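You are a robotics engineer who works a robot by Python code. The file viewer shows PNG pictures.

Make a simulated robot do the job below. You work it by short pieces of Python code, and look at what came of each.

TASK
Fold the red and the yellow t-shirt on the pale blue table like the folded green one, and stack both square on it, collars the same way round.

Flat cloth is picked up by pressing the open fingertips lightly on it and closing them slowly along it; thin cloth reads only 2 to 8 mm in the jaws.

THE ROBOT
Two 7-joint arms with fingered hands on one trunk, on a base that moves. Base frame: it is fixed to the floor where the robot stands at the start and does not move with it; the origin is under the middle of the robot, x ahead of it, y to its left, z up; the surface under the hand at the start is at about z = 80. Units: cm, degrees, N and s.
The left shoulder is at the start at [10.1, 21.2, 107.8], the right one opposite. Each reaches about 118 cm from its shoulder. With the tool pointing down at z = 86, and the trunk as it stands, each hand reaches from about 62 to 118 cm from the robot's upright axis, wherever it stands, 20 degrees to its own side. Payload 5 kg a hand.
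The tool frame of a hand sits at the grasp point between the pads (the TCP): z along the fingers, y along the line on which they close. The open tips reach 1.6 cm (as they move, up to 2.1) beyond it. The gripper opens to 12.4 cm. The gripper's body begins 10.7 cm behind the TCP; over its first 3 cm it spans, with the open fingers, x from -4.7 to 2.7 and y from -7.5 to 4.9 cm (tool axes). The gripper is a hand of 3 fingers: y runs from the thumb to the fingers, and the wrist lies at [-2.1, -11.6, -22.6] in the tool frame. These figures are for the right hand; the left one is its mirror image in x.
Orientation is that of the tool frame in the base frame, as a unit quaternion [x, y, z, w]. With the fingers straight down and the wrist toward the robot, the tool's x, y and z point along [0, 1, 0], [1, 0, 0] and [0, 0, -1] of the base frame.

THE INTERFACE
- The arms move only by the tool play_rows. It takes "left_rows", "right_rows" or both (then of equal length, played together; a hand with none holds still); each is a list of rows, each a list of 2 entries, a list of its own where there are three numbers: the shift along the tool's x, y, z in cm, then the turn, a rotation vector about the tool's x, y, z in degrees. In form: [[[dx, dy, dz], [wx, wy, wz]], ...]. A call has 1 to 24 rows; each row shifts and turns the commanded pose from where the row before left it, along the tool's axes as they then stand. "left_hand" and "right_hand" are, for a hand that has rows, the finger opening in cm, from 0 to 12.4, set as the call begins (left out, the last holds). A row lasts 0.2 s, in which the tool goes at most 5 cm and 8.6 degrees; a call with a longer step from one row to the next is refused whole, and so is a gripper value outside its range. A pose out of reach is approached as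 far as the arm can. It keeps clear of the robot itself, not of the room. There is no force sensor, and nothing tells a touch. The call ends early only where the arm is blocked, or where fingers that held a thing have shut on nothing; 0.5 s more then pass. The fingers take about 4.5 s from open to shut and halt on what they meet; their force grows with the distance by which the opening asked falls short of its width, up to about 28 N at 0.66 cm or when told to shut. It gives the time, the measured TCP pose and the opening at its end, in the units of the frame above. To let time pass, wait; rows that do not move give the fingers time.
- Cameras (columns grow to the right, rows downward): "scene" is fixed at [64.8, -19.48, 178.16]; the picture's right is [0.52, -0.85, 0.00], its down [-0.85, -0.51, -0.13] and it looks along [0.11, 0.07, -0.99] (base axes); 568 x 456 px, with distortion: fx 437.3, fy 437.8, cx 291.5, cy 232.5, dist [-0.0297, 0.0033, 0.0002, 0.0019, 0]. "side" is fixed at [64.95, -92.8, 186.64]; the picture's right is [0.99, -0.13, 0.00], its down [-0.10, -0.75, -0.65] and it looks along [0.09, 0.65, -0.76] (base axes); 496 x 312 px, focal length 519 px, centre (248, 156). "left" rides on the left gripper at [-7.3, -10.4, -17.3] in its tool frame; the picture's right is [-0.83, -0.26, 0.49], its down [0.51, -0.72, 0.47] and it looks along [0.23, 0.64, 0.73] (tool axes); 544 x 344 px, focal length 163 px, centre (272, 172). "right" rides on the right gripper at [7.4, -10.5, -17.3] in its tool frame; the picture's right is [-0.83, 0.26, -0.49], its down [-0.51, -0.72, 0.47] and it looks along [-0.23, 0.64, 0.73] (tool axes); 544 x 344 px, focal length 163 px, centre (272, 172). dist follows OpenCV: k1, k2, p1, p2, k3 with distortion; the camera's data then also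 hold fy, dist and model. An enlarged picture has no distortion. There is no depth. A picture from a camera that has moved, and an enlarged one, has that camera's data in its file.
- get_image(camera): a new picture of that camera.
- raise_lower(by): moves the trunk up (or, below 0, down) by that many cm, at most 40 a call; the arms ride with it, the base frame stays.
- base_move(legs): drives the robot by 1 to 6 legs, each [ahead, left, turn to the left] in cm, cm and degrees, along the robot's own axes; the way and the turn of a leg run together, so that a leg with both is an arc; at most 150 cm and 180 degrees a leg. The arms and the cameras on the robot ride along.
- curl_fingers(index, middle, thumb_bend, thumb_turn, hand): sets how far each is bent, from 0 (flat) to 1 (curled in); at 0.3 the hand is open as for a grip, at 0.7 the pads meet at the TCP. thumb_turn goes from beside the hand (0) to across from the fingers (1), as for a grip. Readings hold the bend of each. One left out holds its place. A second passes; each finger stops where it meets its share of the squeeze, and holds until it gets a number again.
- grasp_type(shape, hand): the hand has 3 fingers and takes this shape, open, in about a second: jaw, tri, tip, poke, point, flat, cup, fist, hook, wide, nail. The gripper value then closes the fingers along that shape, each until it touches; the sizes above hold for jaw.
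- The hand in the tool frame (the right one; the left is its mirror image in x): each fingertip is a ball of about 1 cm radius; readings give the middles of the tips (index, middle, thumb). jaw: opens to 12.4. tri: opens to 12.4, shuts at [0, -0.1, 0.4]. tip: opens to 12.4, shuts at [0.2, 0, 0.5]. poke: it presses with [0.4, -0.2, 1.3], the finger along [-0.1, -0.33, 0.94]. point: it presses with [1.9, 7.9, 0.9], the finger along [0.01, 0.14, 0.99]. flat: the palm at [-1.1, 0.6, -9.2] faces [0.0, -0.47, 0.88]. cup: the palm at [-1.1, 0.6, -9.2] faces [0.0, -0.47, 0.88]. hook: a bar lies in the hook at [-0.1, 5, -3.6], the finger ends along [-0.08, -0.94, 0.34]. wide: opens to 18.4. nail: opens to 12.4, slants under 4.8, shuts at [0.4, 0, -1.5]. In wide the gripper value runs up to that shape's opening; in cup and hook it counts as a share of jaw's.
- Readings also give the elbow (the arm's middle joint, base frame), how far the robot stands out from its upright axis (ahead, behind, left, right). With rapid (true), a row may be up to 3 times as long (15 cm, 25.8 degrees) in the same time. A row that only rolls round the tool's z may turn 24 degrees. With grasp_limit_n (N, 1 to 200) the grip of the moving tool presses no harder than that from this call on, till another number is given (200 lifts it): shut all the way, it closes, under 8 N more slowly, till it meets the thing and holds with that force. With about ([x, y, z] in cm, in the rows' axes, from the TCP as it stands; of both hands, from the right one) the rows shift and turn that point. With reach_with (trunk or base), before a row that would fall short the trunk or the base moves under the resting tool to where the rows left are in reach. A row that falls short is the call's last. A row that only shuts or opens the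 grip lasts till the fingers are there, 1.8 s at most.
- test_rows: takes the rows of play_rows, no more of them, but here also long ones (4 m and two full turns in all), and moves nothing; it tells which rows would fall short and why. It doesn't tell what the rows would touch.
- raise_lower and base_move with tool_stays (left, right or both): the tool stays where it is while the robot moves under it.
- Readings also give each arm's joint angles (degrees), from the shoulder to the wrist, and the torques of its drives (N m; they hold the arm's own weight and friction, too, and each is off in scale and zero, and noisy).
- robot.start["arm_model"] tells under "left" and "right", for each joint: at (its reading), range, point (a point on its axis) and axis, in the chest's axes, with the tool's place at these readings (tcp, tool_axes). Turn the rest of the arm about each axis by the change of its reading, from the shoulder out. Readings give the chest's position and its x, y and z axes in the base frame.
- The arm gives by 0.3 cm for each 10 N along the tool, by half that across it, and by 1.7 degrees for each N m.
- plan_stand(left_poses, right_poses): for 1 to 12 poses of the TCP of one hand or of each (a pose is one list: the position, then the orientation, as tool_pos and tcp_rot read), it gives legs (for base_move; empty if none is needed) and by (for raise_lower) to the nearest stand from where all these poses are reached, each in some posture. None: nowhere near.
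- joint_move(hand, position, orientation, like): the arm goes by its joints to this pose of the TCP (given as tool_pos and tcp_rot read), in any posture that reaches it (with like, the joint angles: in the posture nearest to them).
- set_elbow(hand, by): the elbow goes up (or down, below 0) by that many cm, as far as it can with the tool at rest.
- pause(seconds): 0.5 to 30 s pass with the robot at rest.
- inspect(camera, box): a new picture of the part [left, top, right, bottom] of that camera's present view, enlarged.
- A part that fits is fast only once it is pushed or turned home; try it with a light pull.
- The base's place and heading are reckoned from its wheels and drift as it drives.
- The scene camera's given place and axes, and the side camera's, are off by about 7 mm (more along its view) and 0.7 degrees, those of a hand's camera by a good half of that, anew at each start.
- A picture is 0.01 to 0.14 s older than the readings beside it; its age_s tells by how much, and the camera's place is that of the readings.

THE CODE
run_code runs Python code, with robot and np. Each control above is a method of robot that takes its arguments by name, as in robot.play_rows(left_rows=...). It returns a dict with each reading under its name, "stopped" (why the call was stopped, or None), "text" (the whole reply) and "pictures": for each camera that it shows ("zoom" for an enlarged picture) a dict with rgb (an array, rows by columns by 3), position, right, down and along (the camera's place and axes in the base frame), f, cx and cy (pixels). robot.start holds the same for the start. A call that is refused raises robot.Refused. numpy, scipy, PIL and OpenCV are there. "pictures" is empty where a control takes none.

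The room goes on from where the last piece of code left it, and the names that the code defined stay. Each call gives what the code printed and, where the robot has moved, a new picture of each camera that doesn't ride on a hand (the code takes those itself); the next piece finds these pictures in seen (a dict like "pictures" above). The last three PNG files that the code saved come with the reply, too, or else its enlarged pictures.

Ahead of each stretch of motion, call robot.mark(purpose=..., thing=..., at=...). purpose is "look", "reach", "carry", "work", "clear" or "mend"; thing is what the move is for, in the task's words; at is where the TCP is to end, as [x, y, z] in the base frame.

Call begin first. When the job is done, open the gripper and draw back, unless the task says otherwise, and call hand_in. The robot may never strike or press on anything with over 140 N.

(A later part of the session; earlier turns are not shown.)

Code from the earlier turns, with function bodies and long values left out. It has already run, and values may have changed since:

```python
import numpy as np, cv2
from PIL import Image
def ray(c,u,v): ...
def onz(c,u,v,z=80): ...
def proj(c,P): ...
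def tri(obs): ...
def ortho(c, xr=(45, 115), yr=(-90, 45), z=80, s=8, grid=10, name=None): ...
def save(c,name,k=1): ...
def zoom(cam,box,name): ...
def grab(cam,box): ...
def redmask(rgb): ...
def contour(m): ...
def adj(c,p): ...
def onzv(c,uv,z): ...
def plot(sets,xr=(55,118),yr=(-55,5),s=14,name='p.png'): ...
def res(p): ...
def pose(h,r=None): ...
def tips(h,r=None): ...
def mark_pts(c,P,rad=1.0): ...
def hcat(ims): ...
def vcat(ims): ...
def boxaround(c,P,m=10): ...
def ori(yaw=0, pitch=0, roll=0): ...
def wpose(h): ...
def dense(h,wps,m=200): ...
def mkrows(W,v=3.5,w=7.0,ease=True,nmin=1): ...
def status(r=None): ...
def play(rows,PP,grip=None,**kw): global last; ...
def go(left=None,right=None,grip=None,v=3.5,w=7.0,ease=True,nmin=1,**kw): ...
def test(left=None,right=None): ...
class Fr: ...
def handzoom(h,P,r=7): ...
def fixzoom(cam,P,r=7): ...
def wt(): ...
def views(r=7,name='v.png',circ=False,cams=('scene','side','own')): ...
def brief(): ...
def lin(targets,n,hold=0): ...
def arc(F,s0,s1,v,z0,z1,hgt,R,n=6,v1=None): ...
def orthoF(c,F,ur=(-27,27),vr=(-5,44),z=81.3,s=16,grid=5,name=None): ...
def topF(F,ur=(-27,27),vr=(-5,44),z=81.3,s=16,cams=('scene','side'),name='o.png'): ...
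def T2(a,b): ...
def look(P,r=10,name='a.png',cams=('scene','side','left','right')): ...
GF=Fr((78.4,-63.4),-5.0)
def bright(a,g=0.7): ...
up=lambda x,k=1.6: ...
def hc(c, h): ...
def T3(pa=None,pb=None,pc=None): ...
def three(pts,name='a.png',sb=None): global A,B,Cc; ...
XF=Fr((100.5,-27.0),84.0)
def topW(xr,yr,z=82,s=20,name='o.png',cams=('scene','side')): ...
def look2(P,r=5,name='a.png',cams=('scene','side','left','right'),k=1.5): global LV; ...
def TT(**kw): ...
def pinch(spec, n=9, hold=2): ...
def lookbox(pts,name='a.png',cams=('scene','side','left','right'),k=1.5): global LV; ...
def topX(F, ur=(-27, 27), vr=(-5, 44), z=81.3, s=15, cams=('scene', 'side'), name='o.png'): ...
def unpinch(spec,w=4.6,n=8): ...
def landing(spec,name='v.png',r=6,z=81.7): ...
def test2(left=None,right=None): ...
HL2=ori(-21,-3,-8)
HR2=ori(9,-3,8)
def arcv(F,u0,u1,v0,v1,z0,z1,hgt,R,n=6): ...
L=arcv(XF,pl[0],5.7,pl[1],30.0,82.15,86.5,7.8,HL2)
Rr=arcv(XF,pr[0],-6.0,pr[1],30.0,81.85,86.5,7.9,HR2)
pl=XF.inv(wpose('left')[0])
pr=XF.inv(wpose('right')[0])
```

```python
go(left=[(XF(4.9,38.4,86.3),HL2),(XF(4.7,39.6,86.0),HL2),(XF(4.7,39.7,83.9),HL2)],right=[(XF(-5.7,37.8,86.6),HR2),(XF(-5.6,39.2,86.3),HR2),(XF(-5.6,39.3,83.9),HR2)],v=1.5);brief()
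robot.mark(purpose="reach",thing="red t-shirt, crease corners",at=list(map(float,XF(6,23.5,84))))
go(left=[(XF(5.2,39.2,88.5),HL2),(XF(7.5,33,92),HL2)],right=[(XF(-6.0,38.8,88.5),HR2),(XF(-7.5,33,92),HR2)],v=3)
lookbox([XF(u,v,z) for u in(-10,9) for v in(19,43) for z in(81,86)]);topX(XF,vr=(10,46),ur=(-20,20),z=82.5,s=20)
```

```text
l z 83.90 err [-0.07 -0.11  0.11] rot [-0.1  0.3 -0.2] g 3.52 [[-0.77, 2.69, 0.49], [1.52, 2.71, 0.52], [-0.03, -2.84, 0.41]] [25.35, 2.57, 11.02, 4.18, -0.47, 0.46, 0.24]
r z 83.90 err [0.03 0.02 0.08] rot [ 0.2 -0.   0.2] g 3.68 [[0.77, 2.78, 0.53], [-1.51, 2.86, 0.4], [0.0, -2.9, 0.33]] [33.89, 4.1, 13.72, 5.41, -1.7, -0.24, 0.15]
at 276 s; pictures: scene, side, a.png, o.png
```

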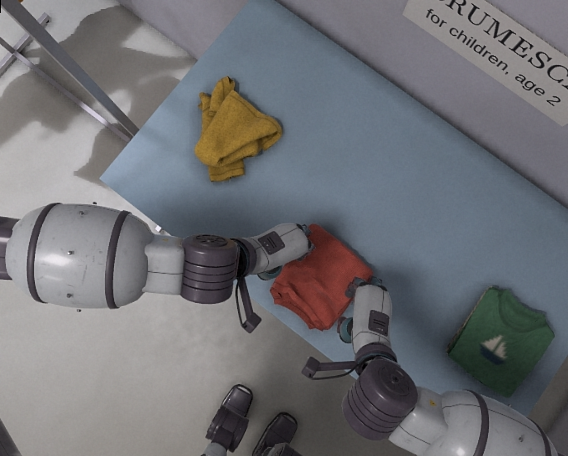

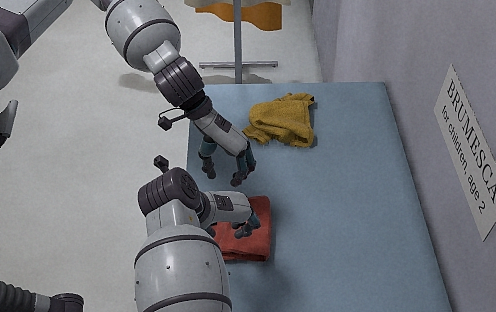

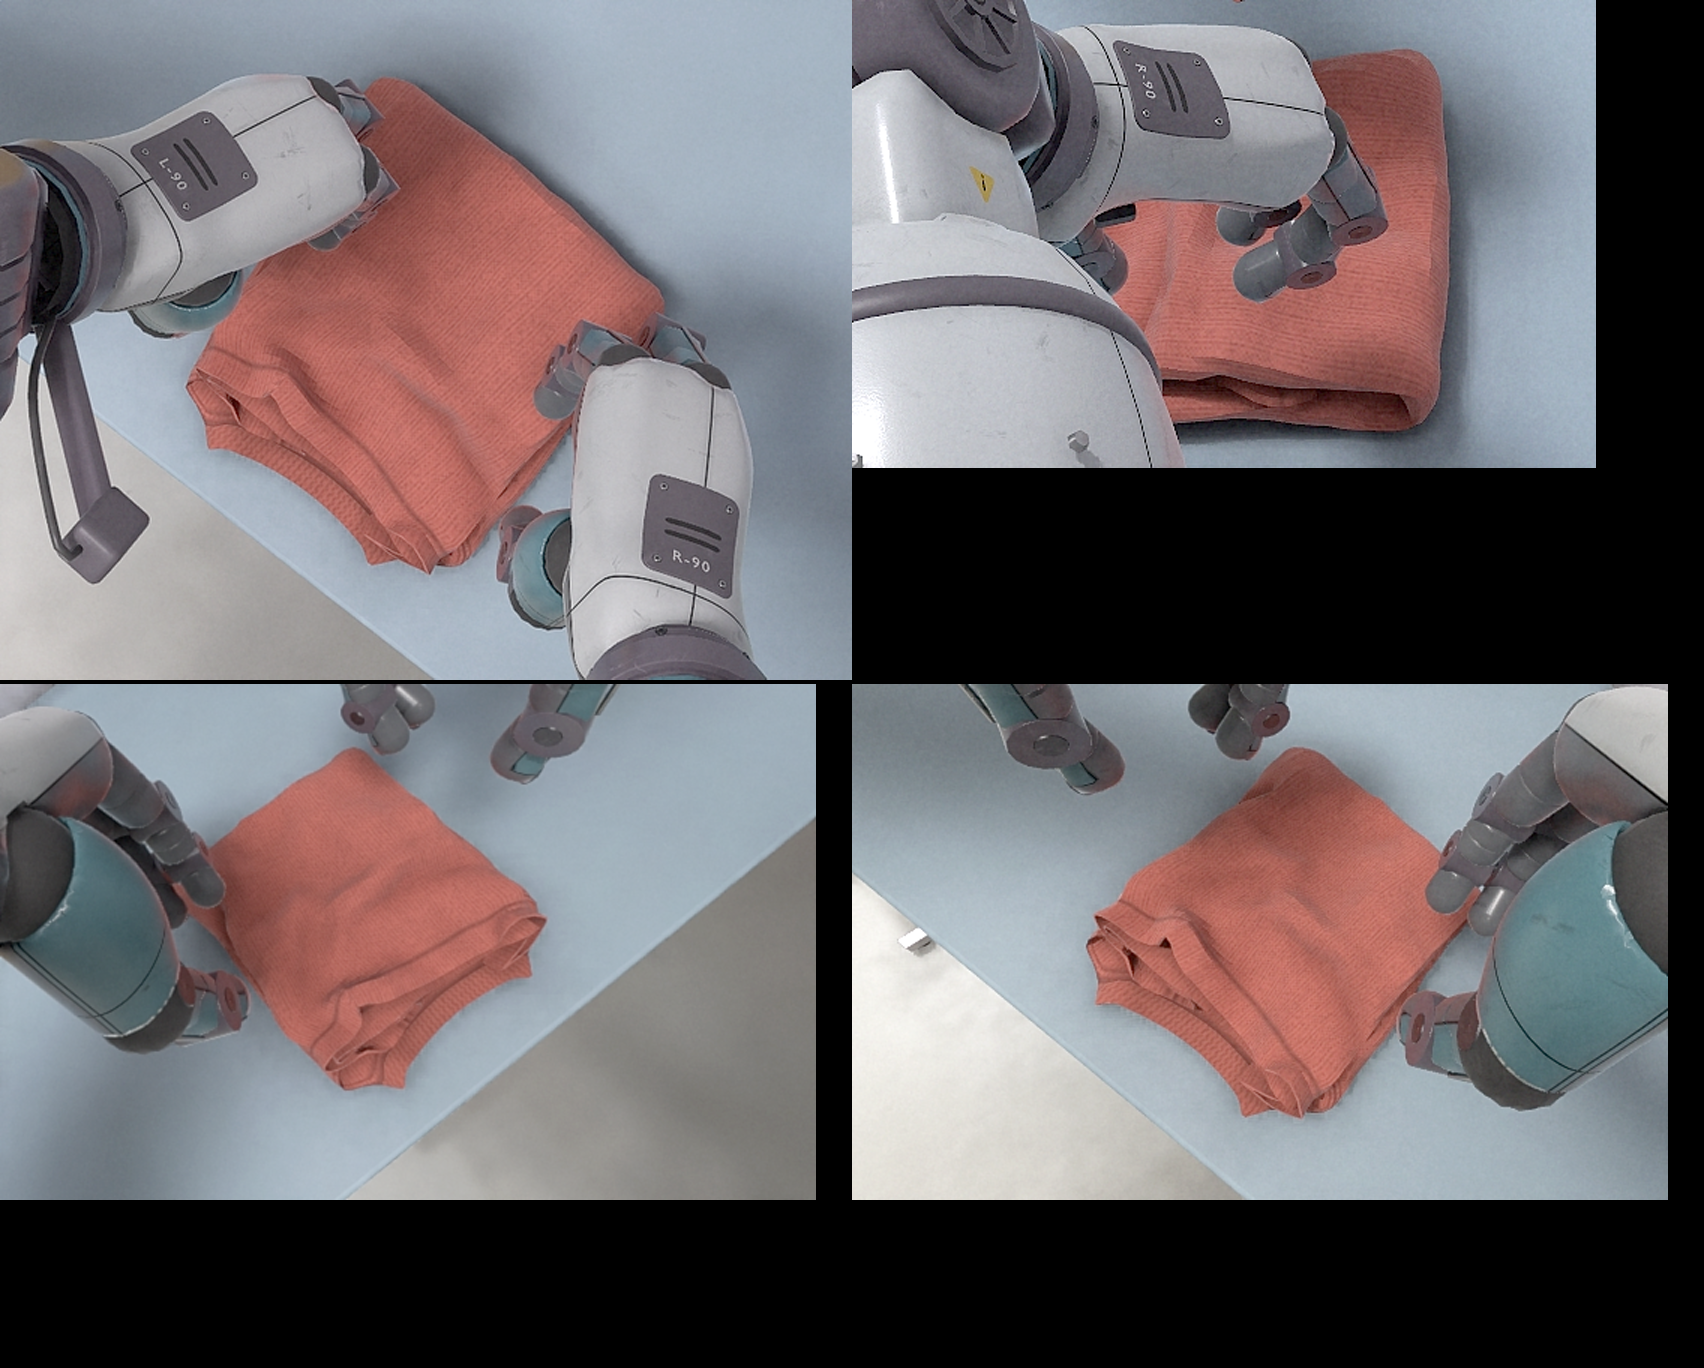

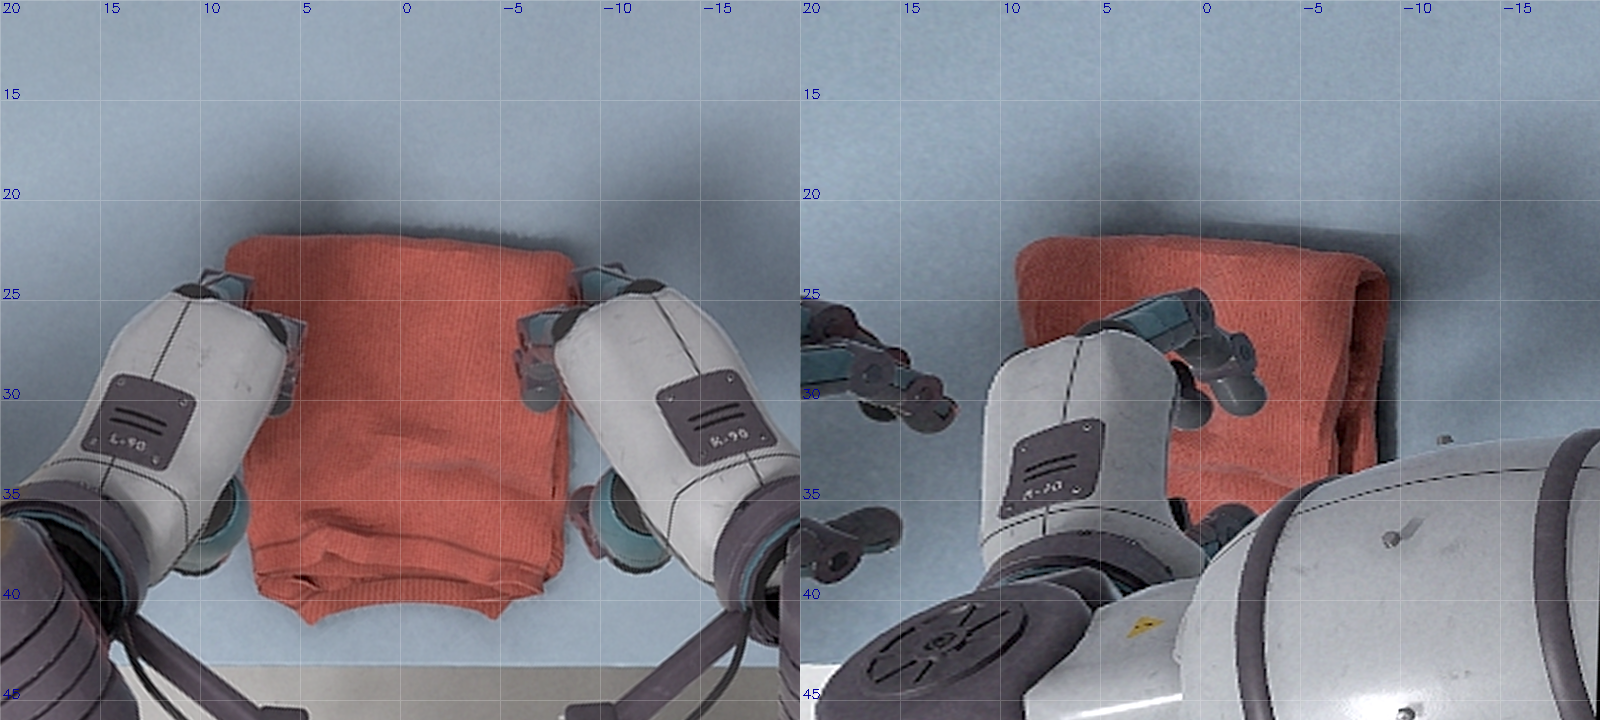

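```python
def HO(h,pitch,toe=10,roll=9,base=-6):
    s=1 if h=='right' else -1
    return ori(base+s*toe,pitch,s*roll)
Lp=[(XF(6.2,23.8,87),HO('left',-12)),(XF(6.2,23.8,82.8),HO('left',-12)),(XF(6.4,25,104),HO('left',0)),(GF(10,6.4,104),HO('left',10,base=-5)),(GF(2,6.4,96),HO('left',30,base=-5)),(GF(-6,6.4,87),HO('left',45,base=-5)),(GF(-13,6.4,88),HO('left',45,base=-5))]
Rp=[(XF(-6.4,24.3,87),HO('right',-12)),(XF(-6.4,24.3,82.8),HO('right',-12)),(XF(-6.6,25,104),HO('right',0)),(GF(10,-6.6,104),HO('right',10,base=-5)),(GF(2,-6.6,96),HO('right',30,base=-5)),(GF(-6,-6.6,87),HO('right',45,base=-5)),(GF(-13,-6.6,88),HO('right',45,base=-5))]
r=test2(Lp,Rp)
for h in('left','right'): print(h,[j['range'] for j in robot.start['arm_model'][h]['joints']] if 'joints' in robot.start['arm_model'][h] else robot.start['arm_model'][h])
status()
```

```text
every row is in reach
left fingertips at the last pose, as now bent (base frame): [[68.8, -58.1, 89.5], [69.6, -55.9, 89.3], [65.2, -56.3, 85.6]]
right fingertips at the last pose, as now bent (base frame): [[67.1, -68.4, 89.9], [67.5, -70.6, 89.7], [63.1, -69.5, 85.9]]
left {'at': [147.72, 47.69, -76.71, 123.81, 81.75, -96.85, 74.32], 'range': [[-66.0, 170.0], [-23.0, 147.0], [-147.0, 147.0], [2.0, 144.0], [-164.0, 164.0], [-115.0, 115.0], [-172.0, 172.0]], 'point': [[2.0, 12.79, 0.0], [2.0, 21.17, 0.0], [7.16, 31.78, 8.17], [19.88, 54.2, 29.85], [20.74, 41.59, 37.12], [19.47, 12.88, 45.85], [24.75, 12.87, 44.32]], 'axis': [[0.0, -1.0, 0.0], [-0.8454, 0.0, 0.5341], [-0.3595, -0.7395, -0.5691], [0.9136, -0.1548, -0.376], [0.0423, 0.9558, -0.2908], [-0.2692, -0.2694, -0.9246], [-0.9603, 0.0026, 0.2788]], 'slides': [False, False, False, False, False, False, False], 'tcp': [42.24, 10.69, 34.74], 'tool_axes': [[0.0027, 1.0, 0.0001], [0.8006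, -0.0023, 0.5992], [0.5991, -0.0015, -0.8006]]}
right {'at': [35.92, 87.1, 27.04, 117.95, 83.37, -81.66, 26.62], 'range': [[-66.0, 170.0], [-23.0, 147.0], [-147.0, 147.0], [2.0, 144.0], [-164.0, 164.0], [-115.0, 115.0], [-172.0, 172.0]], 'point': [[2.0, -12.8, 0.0], [2.0, -21.17, 0.0], [2.43, -35.51, -0.59], [5.06, -69.04, 1.23], [11.4, -65.92, 13.99], [23.05, -52.47, 38.18], [28.32, -52.43, 36.61]], 'axis': [[0.0, -1.0, 0.0], [-0.8098, 0.0, -0.5867], [0.0297, -0.9987, -0.041], [-0.89, -0.0451, 0.4537], [0.388, 0.4477, 0.8056], [0.1351, -0.8923, 0.4308], [0.9583, 0.0073, -0.2855]], 'slides': [False, False, False, False, False, False, False], 'tcp': [45.74, -50.17, 26.9], 'tool_axes': [[-0.008, 1.0, -0.0015], [0.8048, 0.0073, 0.5936], [0.5935, 0.0036, -0.8048]]}
left world [ 68.48 -16.19  92.12] err [ 0.02 -0.1   0.12] 0.3deg grip 3.52 q [123.1, 69.8, -106.2, 133.3, 60.1, -52.3, 55.8] elb [39.41, 29.21, 122.72]
    tips [[70.67, -17.92, 91.6], [71.49, -15.8, 91.26], [65.78, -15.25, 91.86]] tau [27.78, -1.13, 13.45, 1.21, -0.32, 0.82, 0.27]
right world [ 66.97 -30.94  92.1 ] err [0.07 0.07 0.1 ] 0.3deg grip 3.68 q [104.6, 36.5, -86.7, 132.7, 45.1, -84.6, 89.2] elb [58.0, -82.6, 112.5]
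    tips [[69.56, -29.68, 91.52], [69.98, -31.92, 91.33], [64.08, -31.35, 91.94]] tau [37.25, 3.54, 15.5, 2.94, -1.63, -0.08, 0.17]
at 276 s; pictures: scene, side
```

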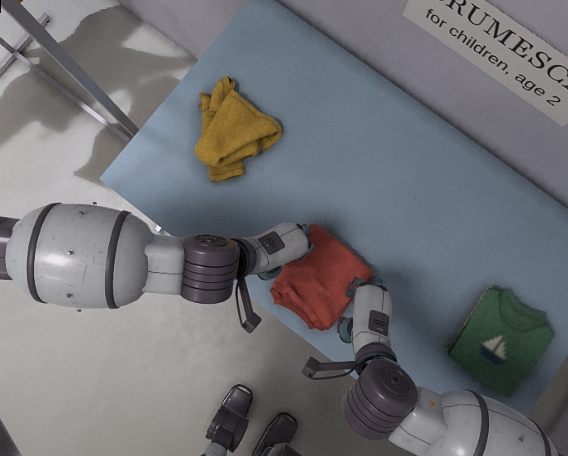

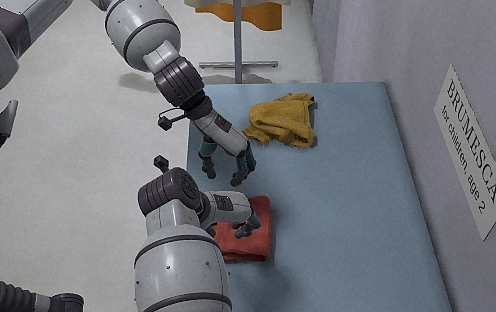

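```python
topF(GF,(-16,16),(-16,16),z=84,s=22,name='g0.png')
PL=HO('left',-12);PR=HO('right',-12)
go(left=[(XF(6.6,26,90),PL),(XF(6.1,23.7,86.0),PL)],right=[(XF(-6.8,26.5,90),PR),(XF(-6.4,24.4,86.0),PR)],grip={'left':4.8,'right':4.8},v=3);status()
landing(['left','right'],z=82.2)
```

```text
left world [ 77.54 -18.53  86.08] err [-0.03 -0.07  0.08] 0.4deg grip 4.56 q [120.2, 55.9, -107.3, 115.2, 68.4, -53.1, 55.3] elb [49.29, 23.09, 121.69]
    tips [[80.39, -20.31, 85.01], [80.98, -18.11, 84.67], [74.13, -17.65, 86.4]] tau [35.54, 0.35, 15.16, 0.79, -0.18, 0.68, 0.23]
right world [ 75.64 -30.86  86.  ] err [ 0.08 -0.05 -0.  ] 0.4deg grip 4.72 q [102.1, 33.6, -86.4, 115.2, 52.3, -78.1, 82.5] elb [58.79, -80.5, 110.3]
    tips [[78.79, -29.85, 84.92], [78.84, -32.06, 84.66], [72.17, -31.11, 86.46]] tau [40.36, 3.73, 16.93, 3.21, -1.38, 0.21, 0.13]
at 277 s; pictures: scene, side, g0.png, v.png
```

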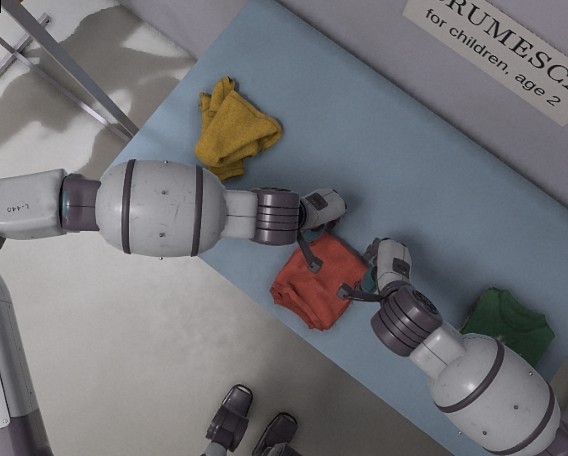

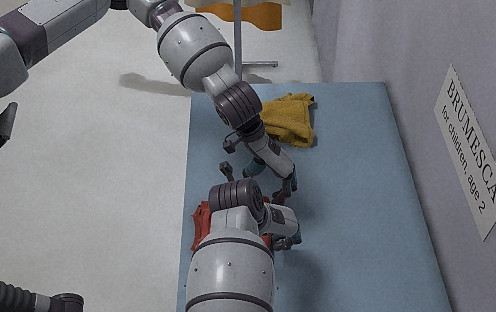

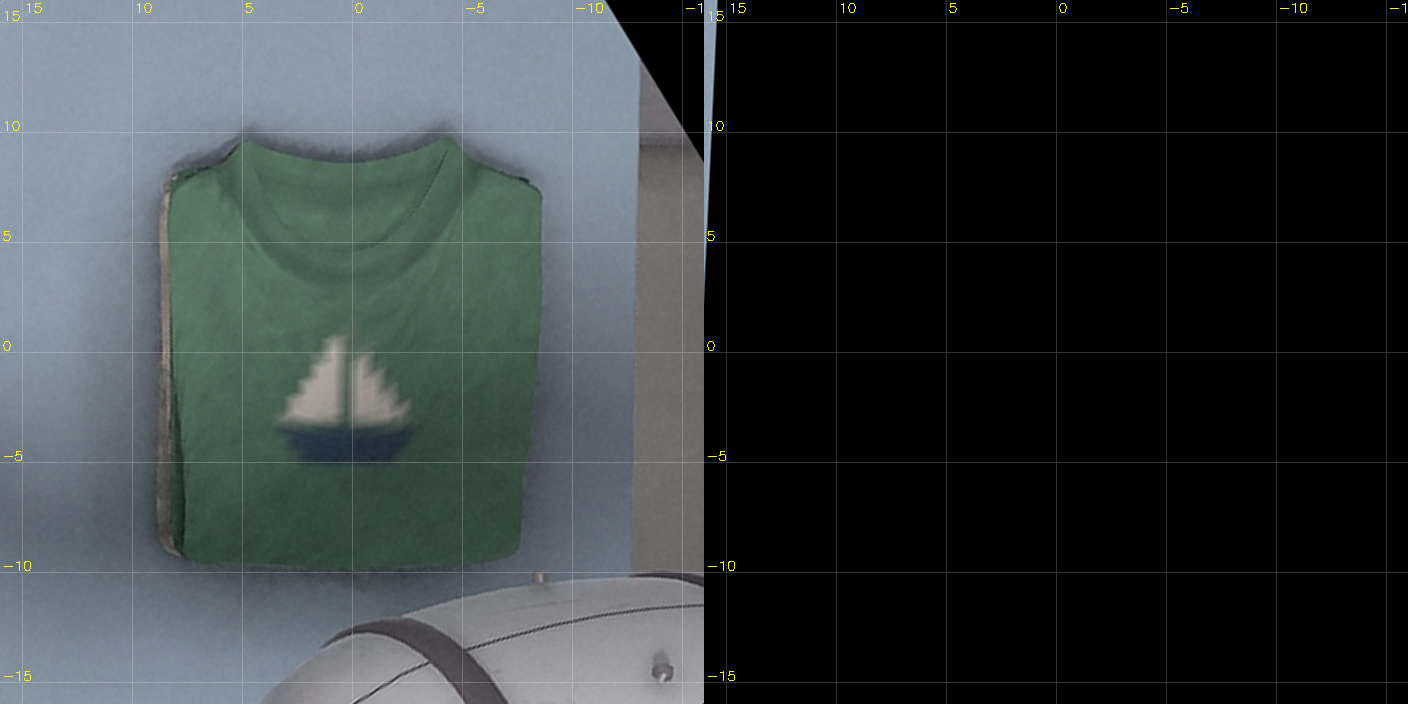

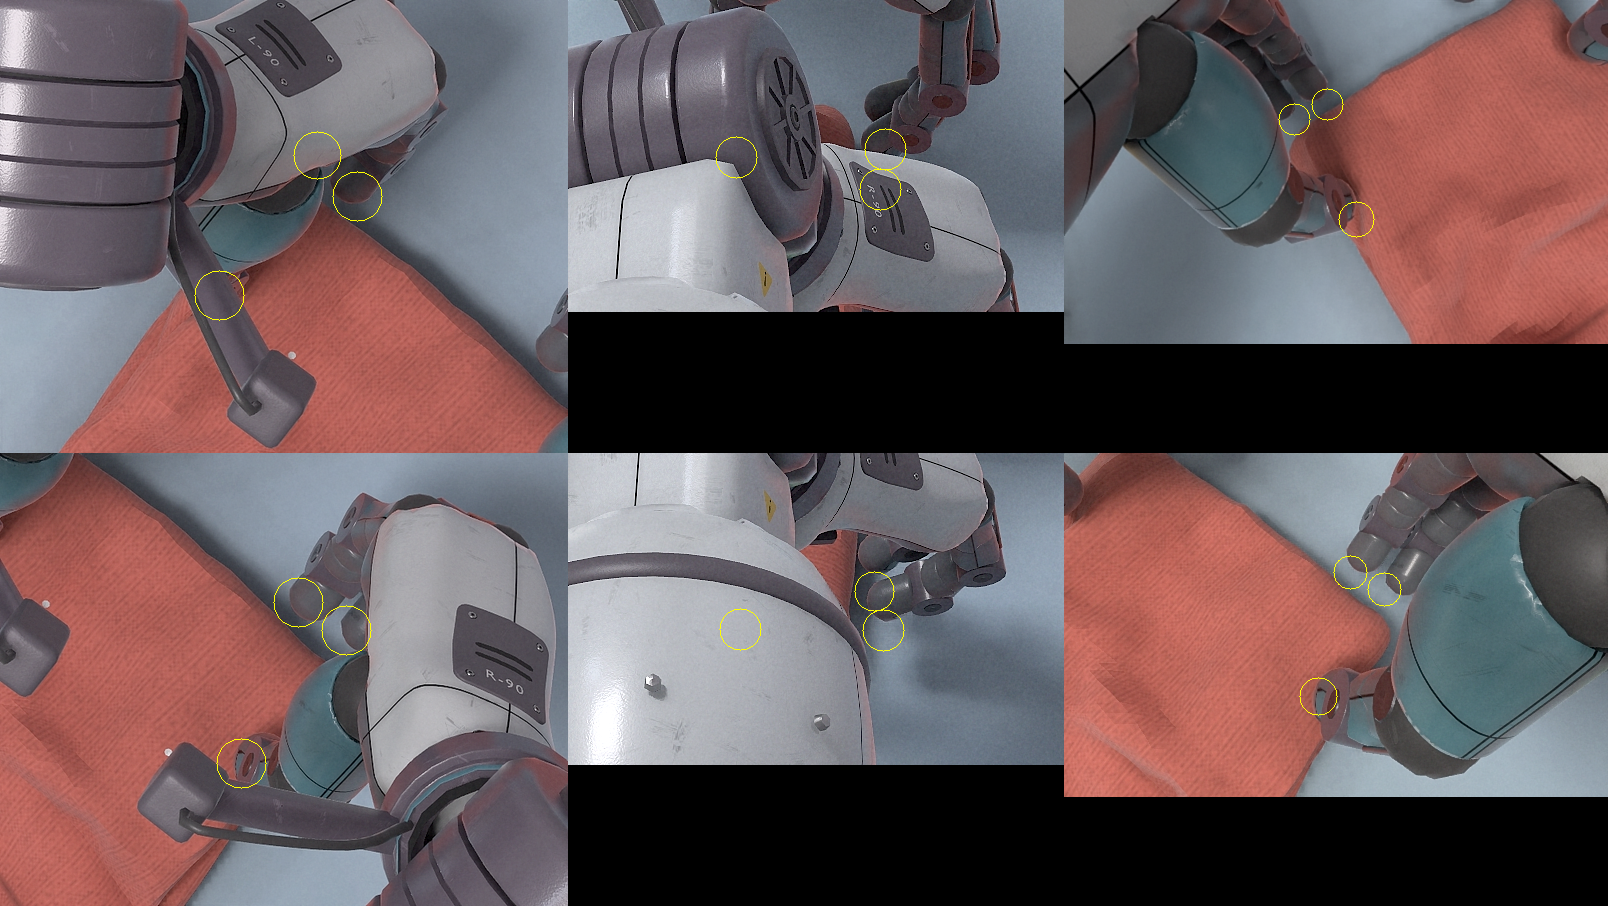

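```python
go(left=[(XF(5.6,23.6,83.0),PL)],right=[(XF(-6.4,24.4,82.65),PR)],v=2.0);brief()
pinch({'left':(-1.7,-0.4),'right':(-1.7,-0.4)},n=10)
views(r=7,cams=('scene','own','other'))
```

```text
l z 83.00 err [ 0.03 -0.03  0.07] rot [ 0.   0.4 -0.3] g 4.56 [[-0.87, 3.38, 0.5], [1.52, 3.33, 0.43], [-0.01, -3.51, 0.44]] [36.6, 1.75, 14.99, 1.42, -0.19, 0.65, 0.27]
r z 82.65 err [ 0.06 -0.03  0.08] rot [ 0.2 -0.1 -0.1] g 4.72 [[0.71, 3.37, 0.48], [-1.51, 3.32, 0.42], [-0.04, -3.5, 0.29]] [39.37, 4.1, 15.84, 4.17, -1.23, 0.33, 0.03]
l z 82.60 err [-0.08 -0.08  0.12] rot [ 0.1  0.4 -0.3] g 0.0 [[-0.69, 0.74, 0.47], [1.54, 0.49, 0.36], [0.0, -1.71, 0.35]] [35.16, 1.76, 13.69, 0.48, -0.23, 0.2, 0.09]
r z 82.25 err [0.01 0.02 0.18] rot [ 0.2 -0.1  0.1] g 0.0 [[1.18, 0.48, 0.61], [-1.58, 0.56, 0.57], [0.21, -1.75, 0.54]] [39.8, 4.36, 16.04, 4.2, -0.99, -0.38, 0.09]
at 282 s; pictures: scene, side, v.png
```

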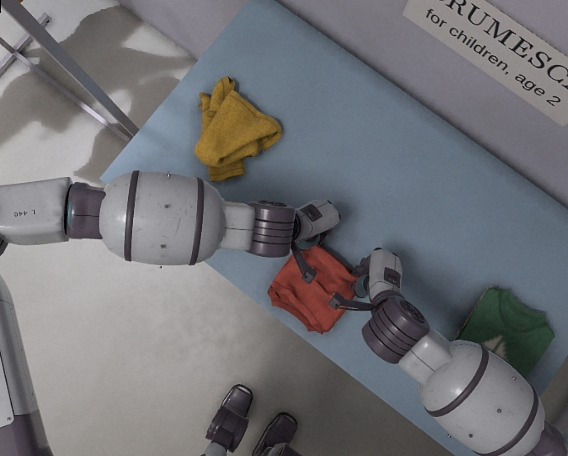

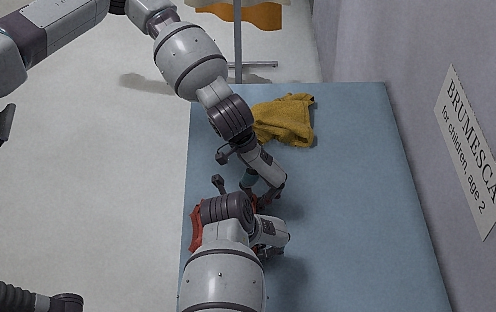

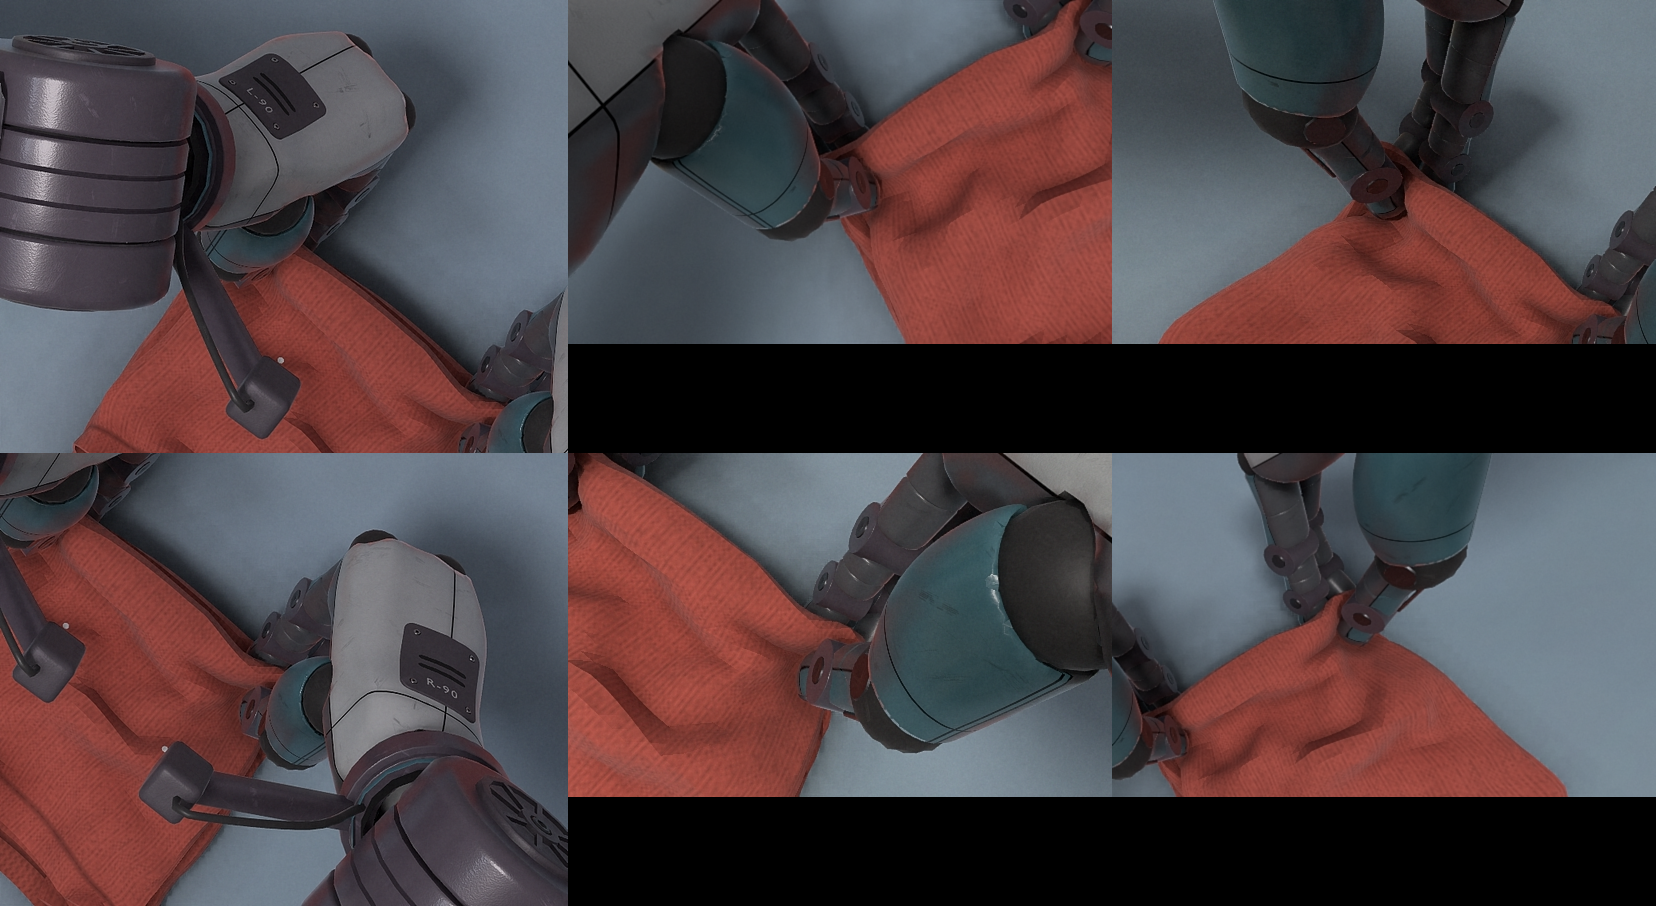

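```python
pl=XF.inv(wpose('left')[0]);pr=XF.inv(wpose('right')[0]);print(pl,pr)
robot.mark(purpose="carry",thing="red t-shirt onto the green one",at=list(map(float,GF(-6,6.4,87))))
go(left=[(XF(6.0,26.0,90),HO('left',-12)),(XF(6.1,26,97),HO('left',-6)),(XF(6.1,24,103),HO('left',0))],right=[(XF(-6.8,26.6,89.7),HO('right',-12)),(XF(-6.8,26.3,96.7),HO('right',-6)),(XF(-6.8,24,102.7),HO('right',0))],v=2.5);brief()
lookbox([XF(u,v,z) for u in(-10,10) for v in(19,30) for z in(82,105)])
```

```text
[ 5.8952019  25.27417318] [-6.6952019  26.07417318]
l z 103.00 err [-0.05 -0.19  0.08] rot [ 0.2  0.4 -0.3] g 0.0 [[-1.02, 0.48, 0.6], [1.38, 0.51, 0.5], [-0.13, -1.85, 0.41]] [32.49, -2.43, 15.07, -2.01, -0.57, 0.69, 0.21]
r z 102.70 err [0.02 0.08 0.12] rot [ 0.1 -0.3  0.1] g 0.0 [[0.93, 0.64, 0.52], [-1.58, 0.56, 0.57], [0.1, -1.64, 0.39]] [40.06, 4.48, 16.46, -0.79, -1.63, -0.02, 0.23]
at 286 s; pictures: scene, side, a.png
```

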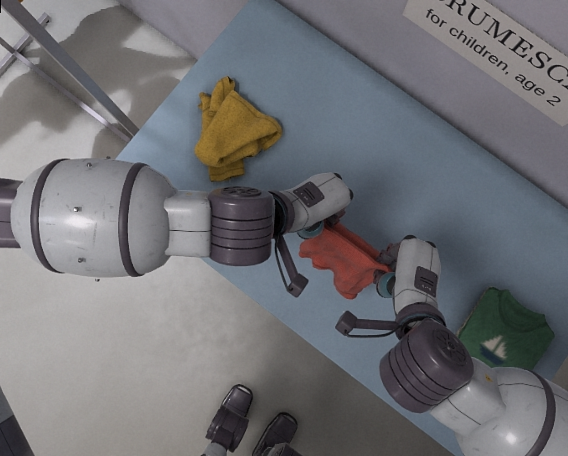

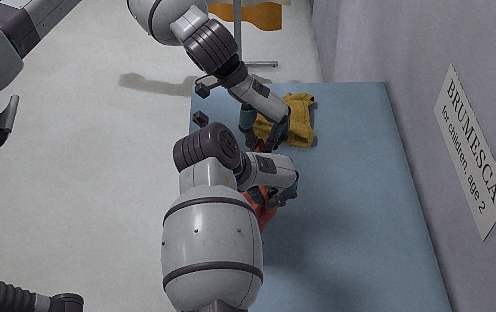

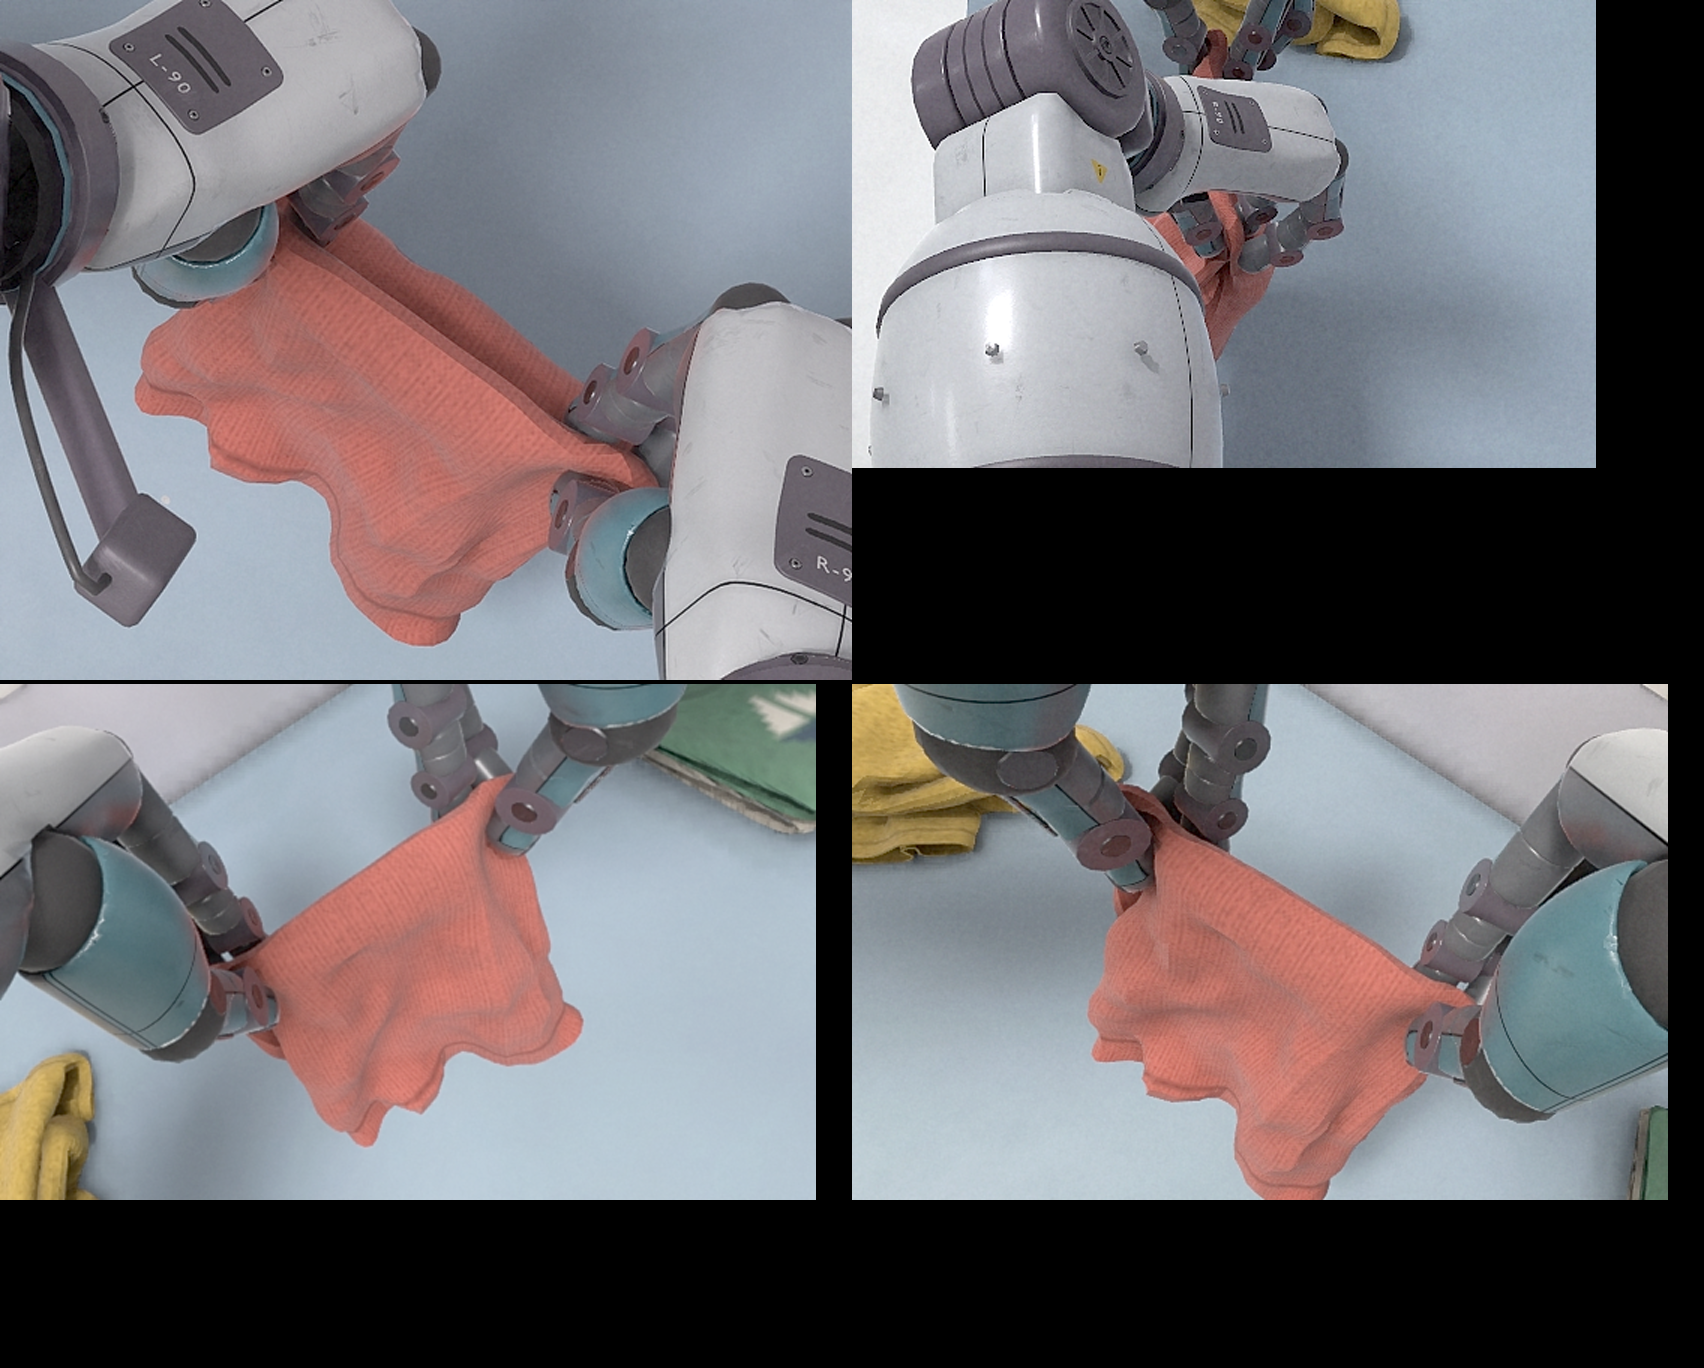

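```python
for nm,kw in dict(lc=dict(scene=(138,405),left=(368,1143),right=(1095,1058)),l2=dict(scene=(212,466),left=(420,1112),right=(1147,1092)),rc=dict(scene=(440,640),left=(580,1022))).items():
    P,e=TT(**kw);print(nm,P,XF.inv(P),e)
status()
ims=[]
for h in('left','right'):
    ims.append(cv2.resize(bright(robot.get_image(camera=h)['pictures'][h]['rgb']),None,fx=1.5,fy=1.5))
Image.fromarray(hcat(ims)).save('b.png')
lookbox([XF(u,v,z) for u in(-12,12) for v in(17,33) for z in(80,92)],cams=('scene','side'))
```

```text
lc [70.7, -18.1, 92.3] [ 5.73629666 30.56705581] [[7.9, 2.7], [1.5, 11.1], [4.7, -7.0]]
l2 [70.1, -21.3, 93.7] [ 2.49110952 30.82927786] [[5.8, 1.3], [3.9, 8.5], [2.7, -7.2]]
rc [69.4, -31.1, 90.8] [-7.32837498 30.50106425] [[1.2, -5.5], [4.3, 2.1]]
left world [ 77.22 -18.61 103.08] err [-0.05 -0.19  0.08] 0.5deg grip 0.0 q [130.4, 62.5, -99.7, 124.4, 70.5, -57.8, 56.6] elb [44.41, 26.3, 126.7]
    tips [[77.38, -19.8, 102.64], [78.06, -17.51, 102.38], [75.39, -18.29, 102.7]] tau [32.49, -2.43, 15.07, -2.01, -0.57, 0.69, 0.21]
right world [ 75.94 -31.17 102.82] err [0.02 0.08 0.12] 0.3deg grip 0.0 q [112.7, 35.1, -79.9, 123.9, 53.8, -86.0, 85.5] elb [59.72, -81.6, 118.5]
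    tips [[76.51, -30.13, 102.45], [76.6, -32.6, 102.02], [74.29, -31.12, 102.45]] tau [40.06, 4.48, 16.46, -0.79, -1.63, -0.02, 0.23]
at 286 s; pictures: b.png, a.png
```

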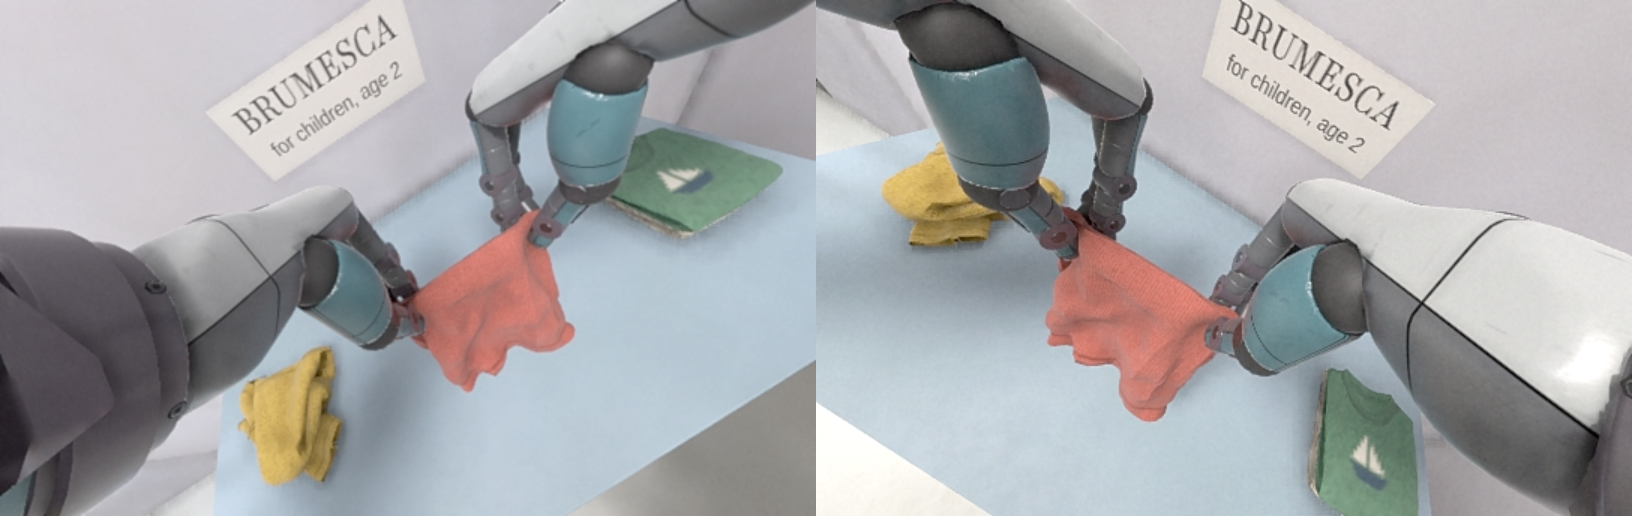

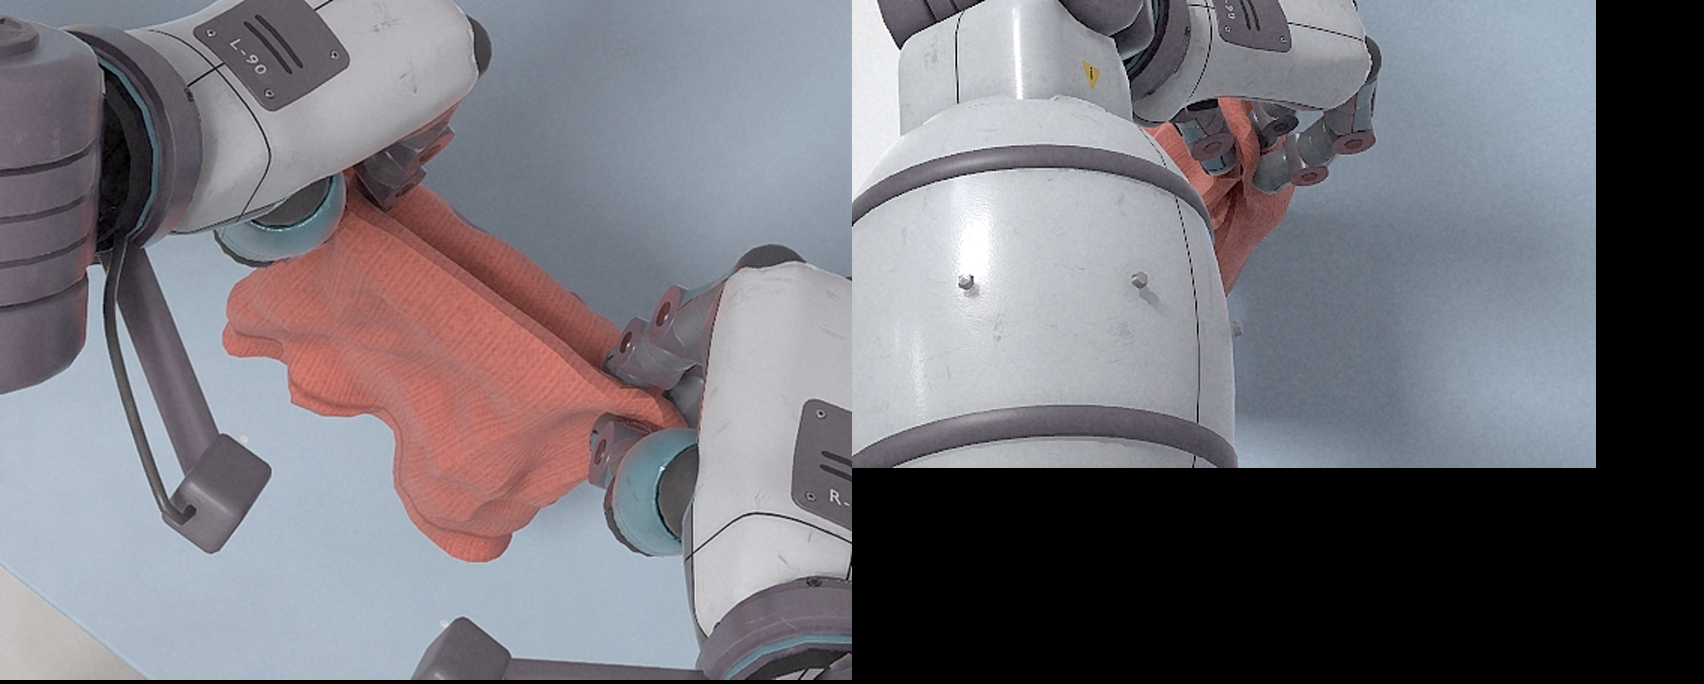

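```python
def GO(h,p): return HO(h,p,base=-5)
L=[(XF(2,21,108),HO('left',8)),(GF(7,20,109.5),GO('left',25)),(GF(8,6.45,109),GO('left',38))]
Rr=[(XF(-10.9,21,107.7),HO('right',8)),(GF(7,7.1,109.2),GO('right',25)),(GF(8,-6.45,108.7),GO('right',38))]
test2(L,Rr)
go(left=L,right=Rr,v=2.6,w=5);status()
lookbox([GF(u,v,z) for u in(-4,16) for v in(-10,10) for z in(84,108)])
```

```text
every row is in reach
left fingertips at the last pose, as now bent (base frame): [[88.2, -59.7, 108.9], [89.0, -57.5, 108.7], [86.6, -58.4, 107.5]]
right fingertips at the last pose, as now bent (base frame): [[86.5, -70.1, 108.8], [86.9, -72.4, 108.6], [84.8, -71.0, 107.6]]
left world [ 87.04 -57.79 108.86] err [ 0.11 -0.12 -0.14] 0.7deg grip 0.0 q [120.8, 18.0, -95.7, 110.4, 14.1, -70.2, 97.4] elb [65.89, -3.29, 123.4]
    tips [[87.56, -58.92, 108.9], [88.25, -56.74, 108.51], [85.94, -57.69, 107.52]] tau [43.19, 2.52, 16.55, -1.54, -1.65, -0.64, 0.27]
right world [ 85.79 -70.44 108.83] err [-0.02  0.08  0.13] 0.2deg grip 0.0 q [100.3, 83.1, -74.5, 123.2, 25.4, -29.9, 72.5] elb [27.39, -103.8, 120.11]
    tips [[86.66, -69.35, 108.98], [86.79, -71.98, 108.61], [84.81, -70.45, 107.65]] tau [24.21, 14.0, 17.87, -0.12, -1.38, -0.08, 0.23]
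at 291 s; pictures: scene, side, a.png
```

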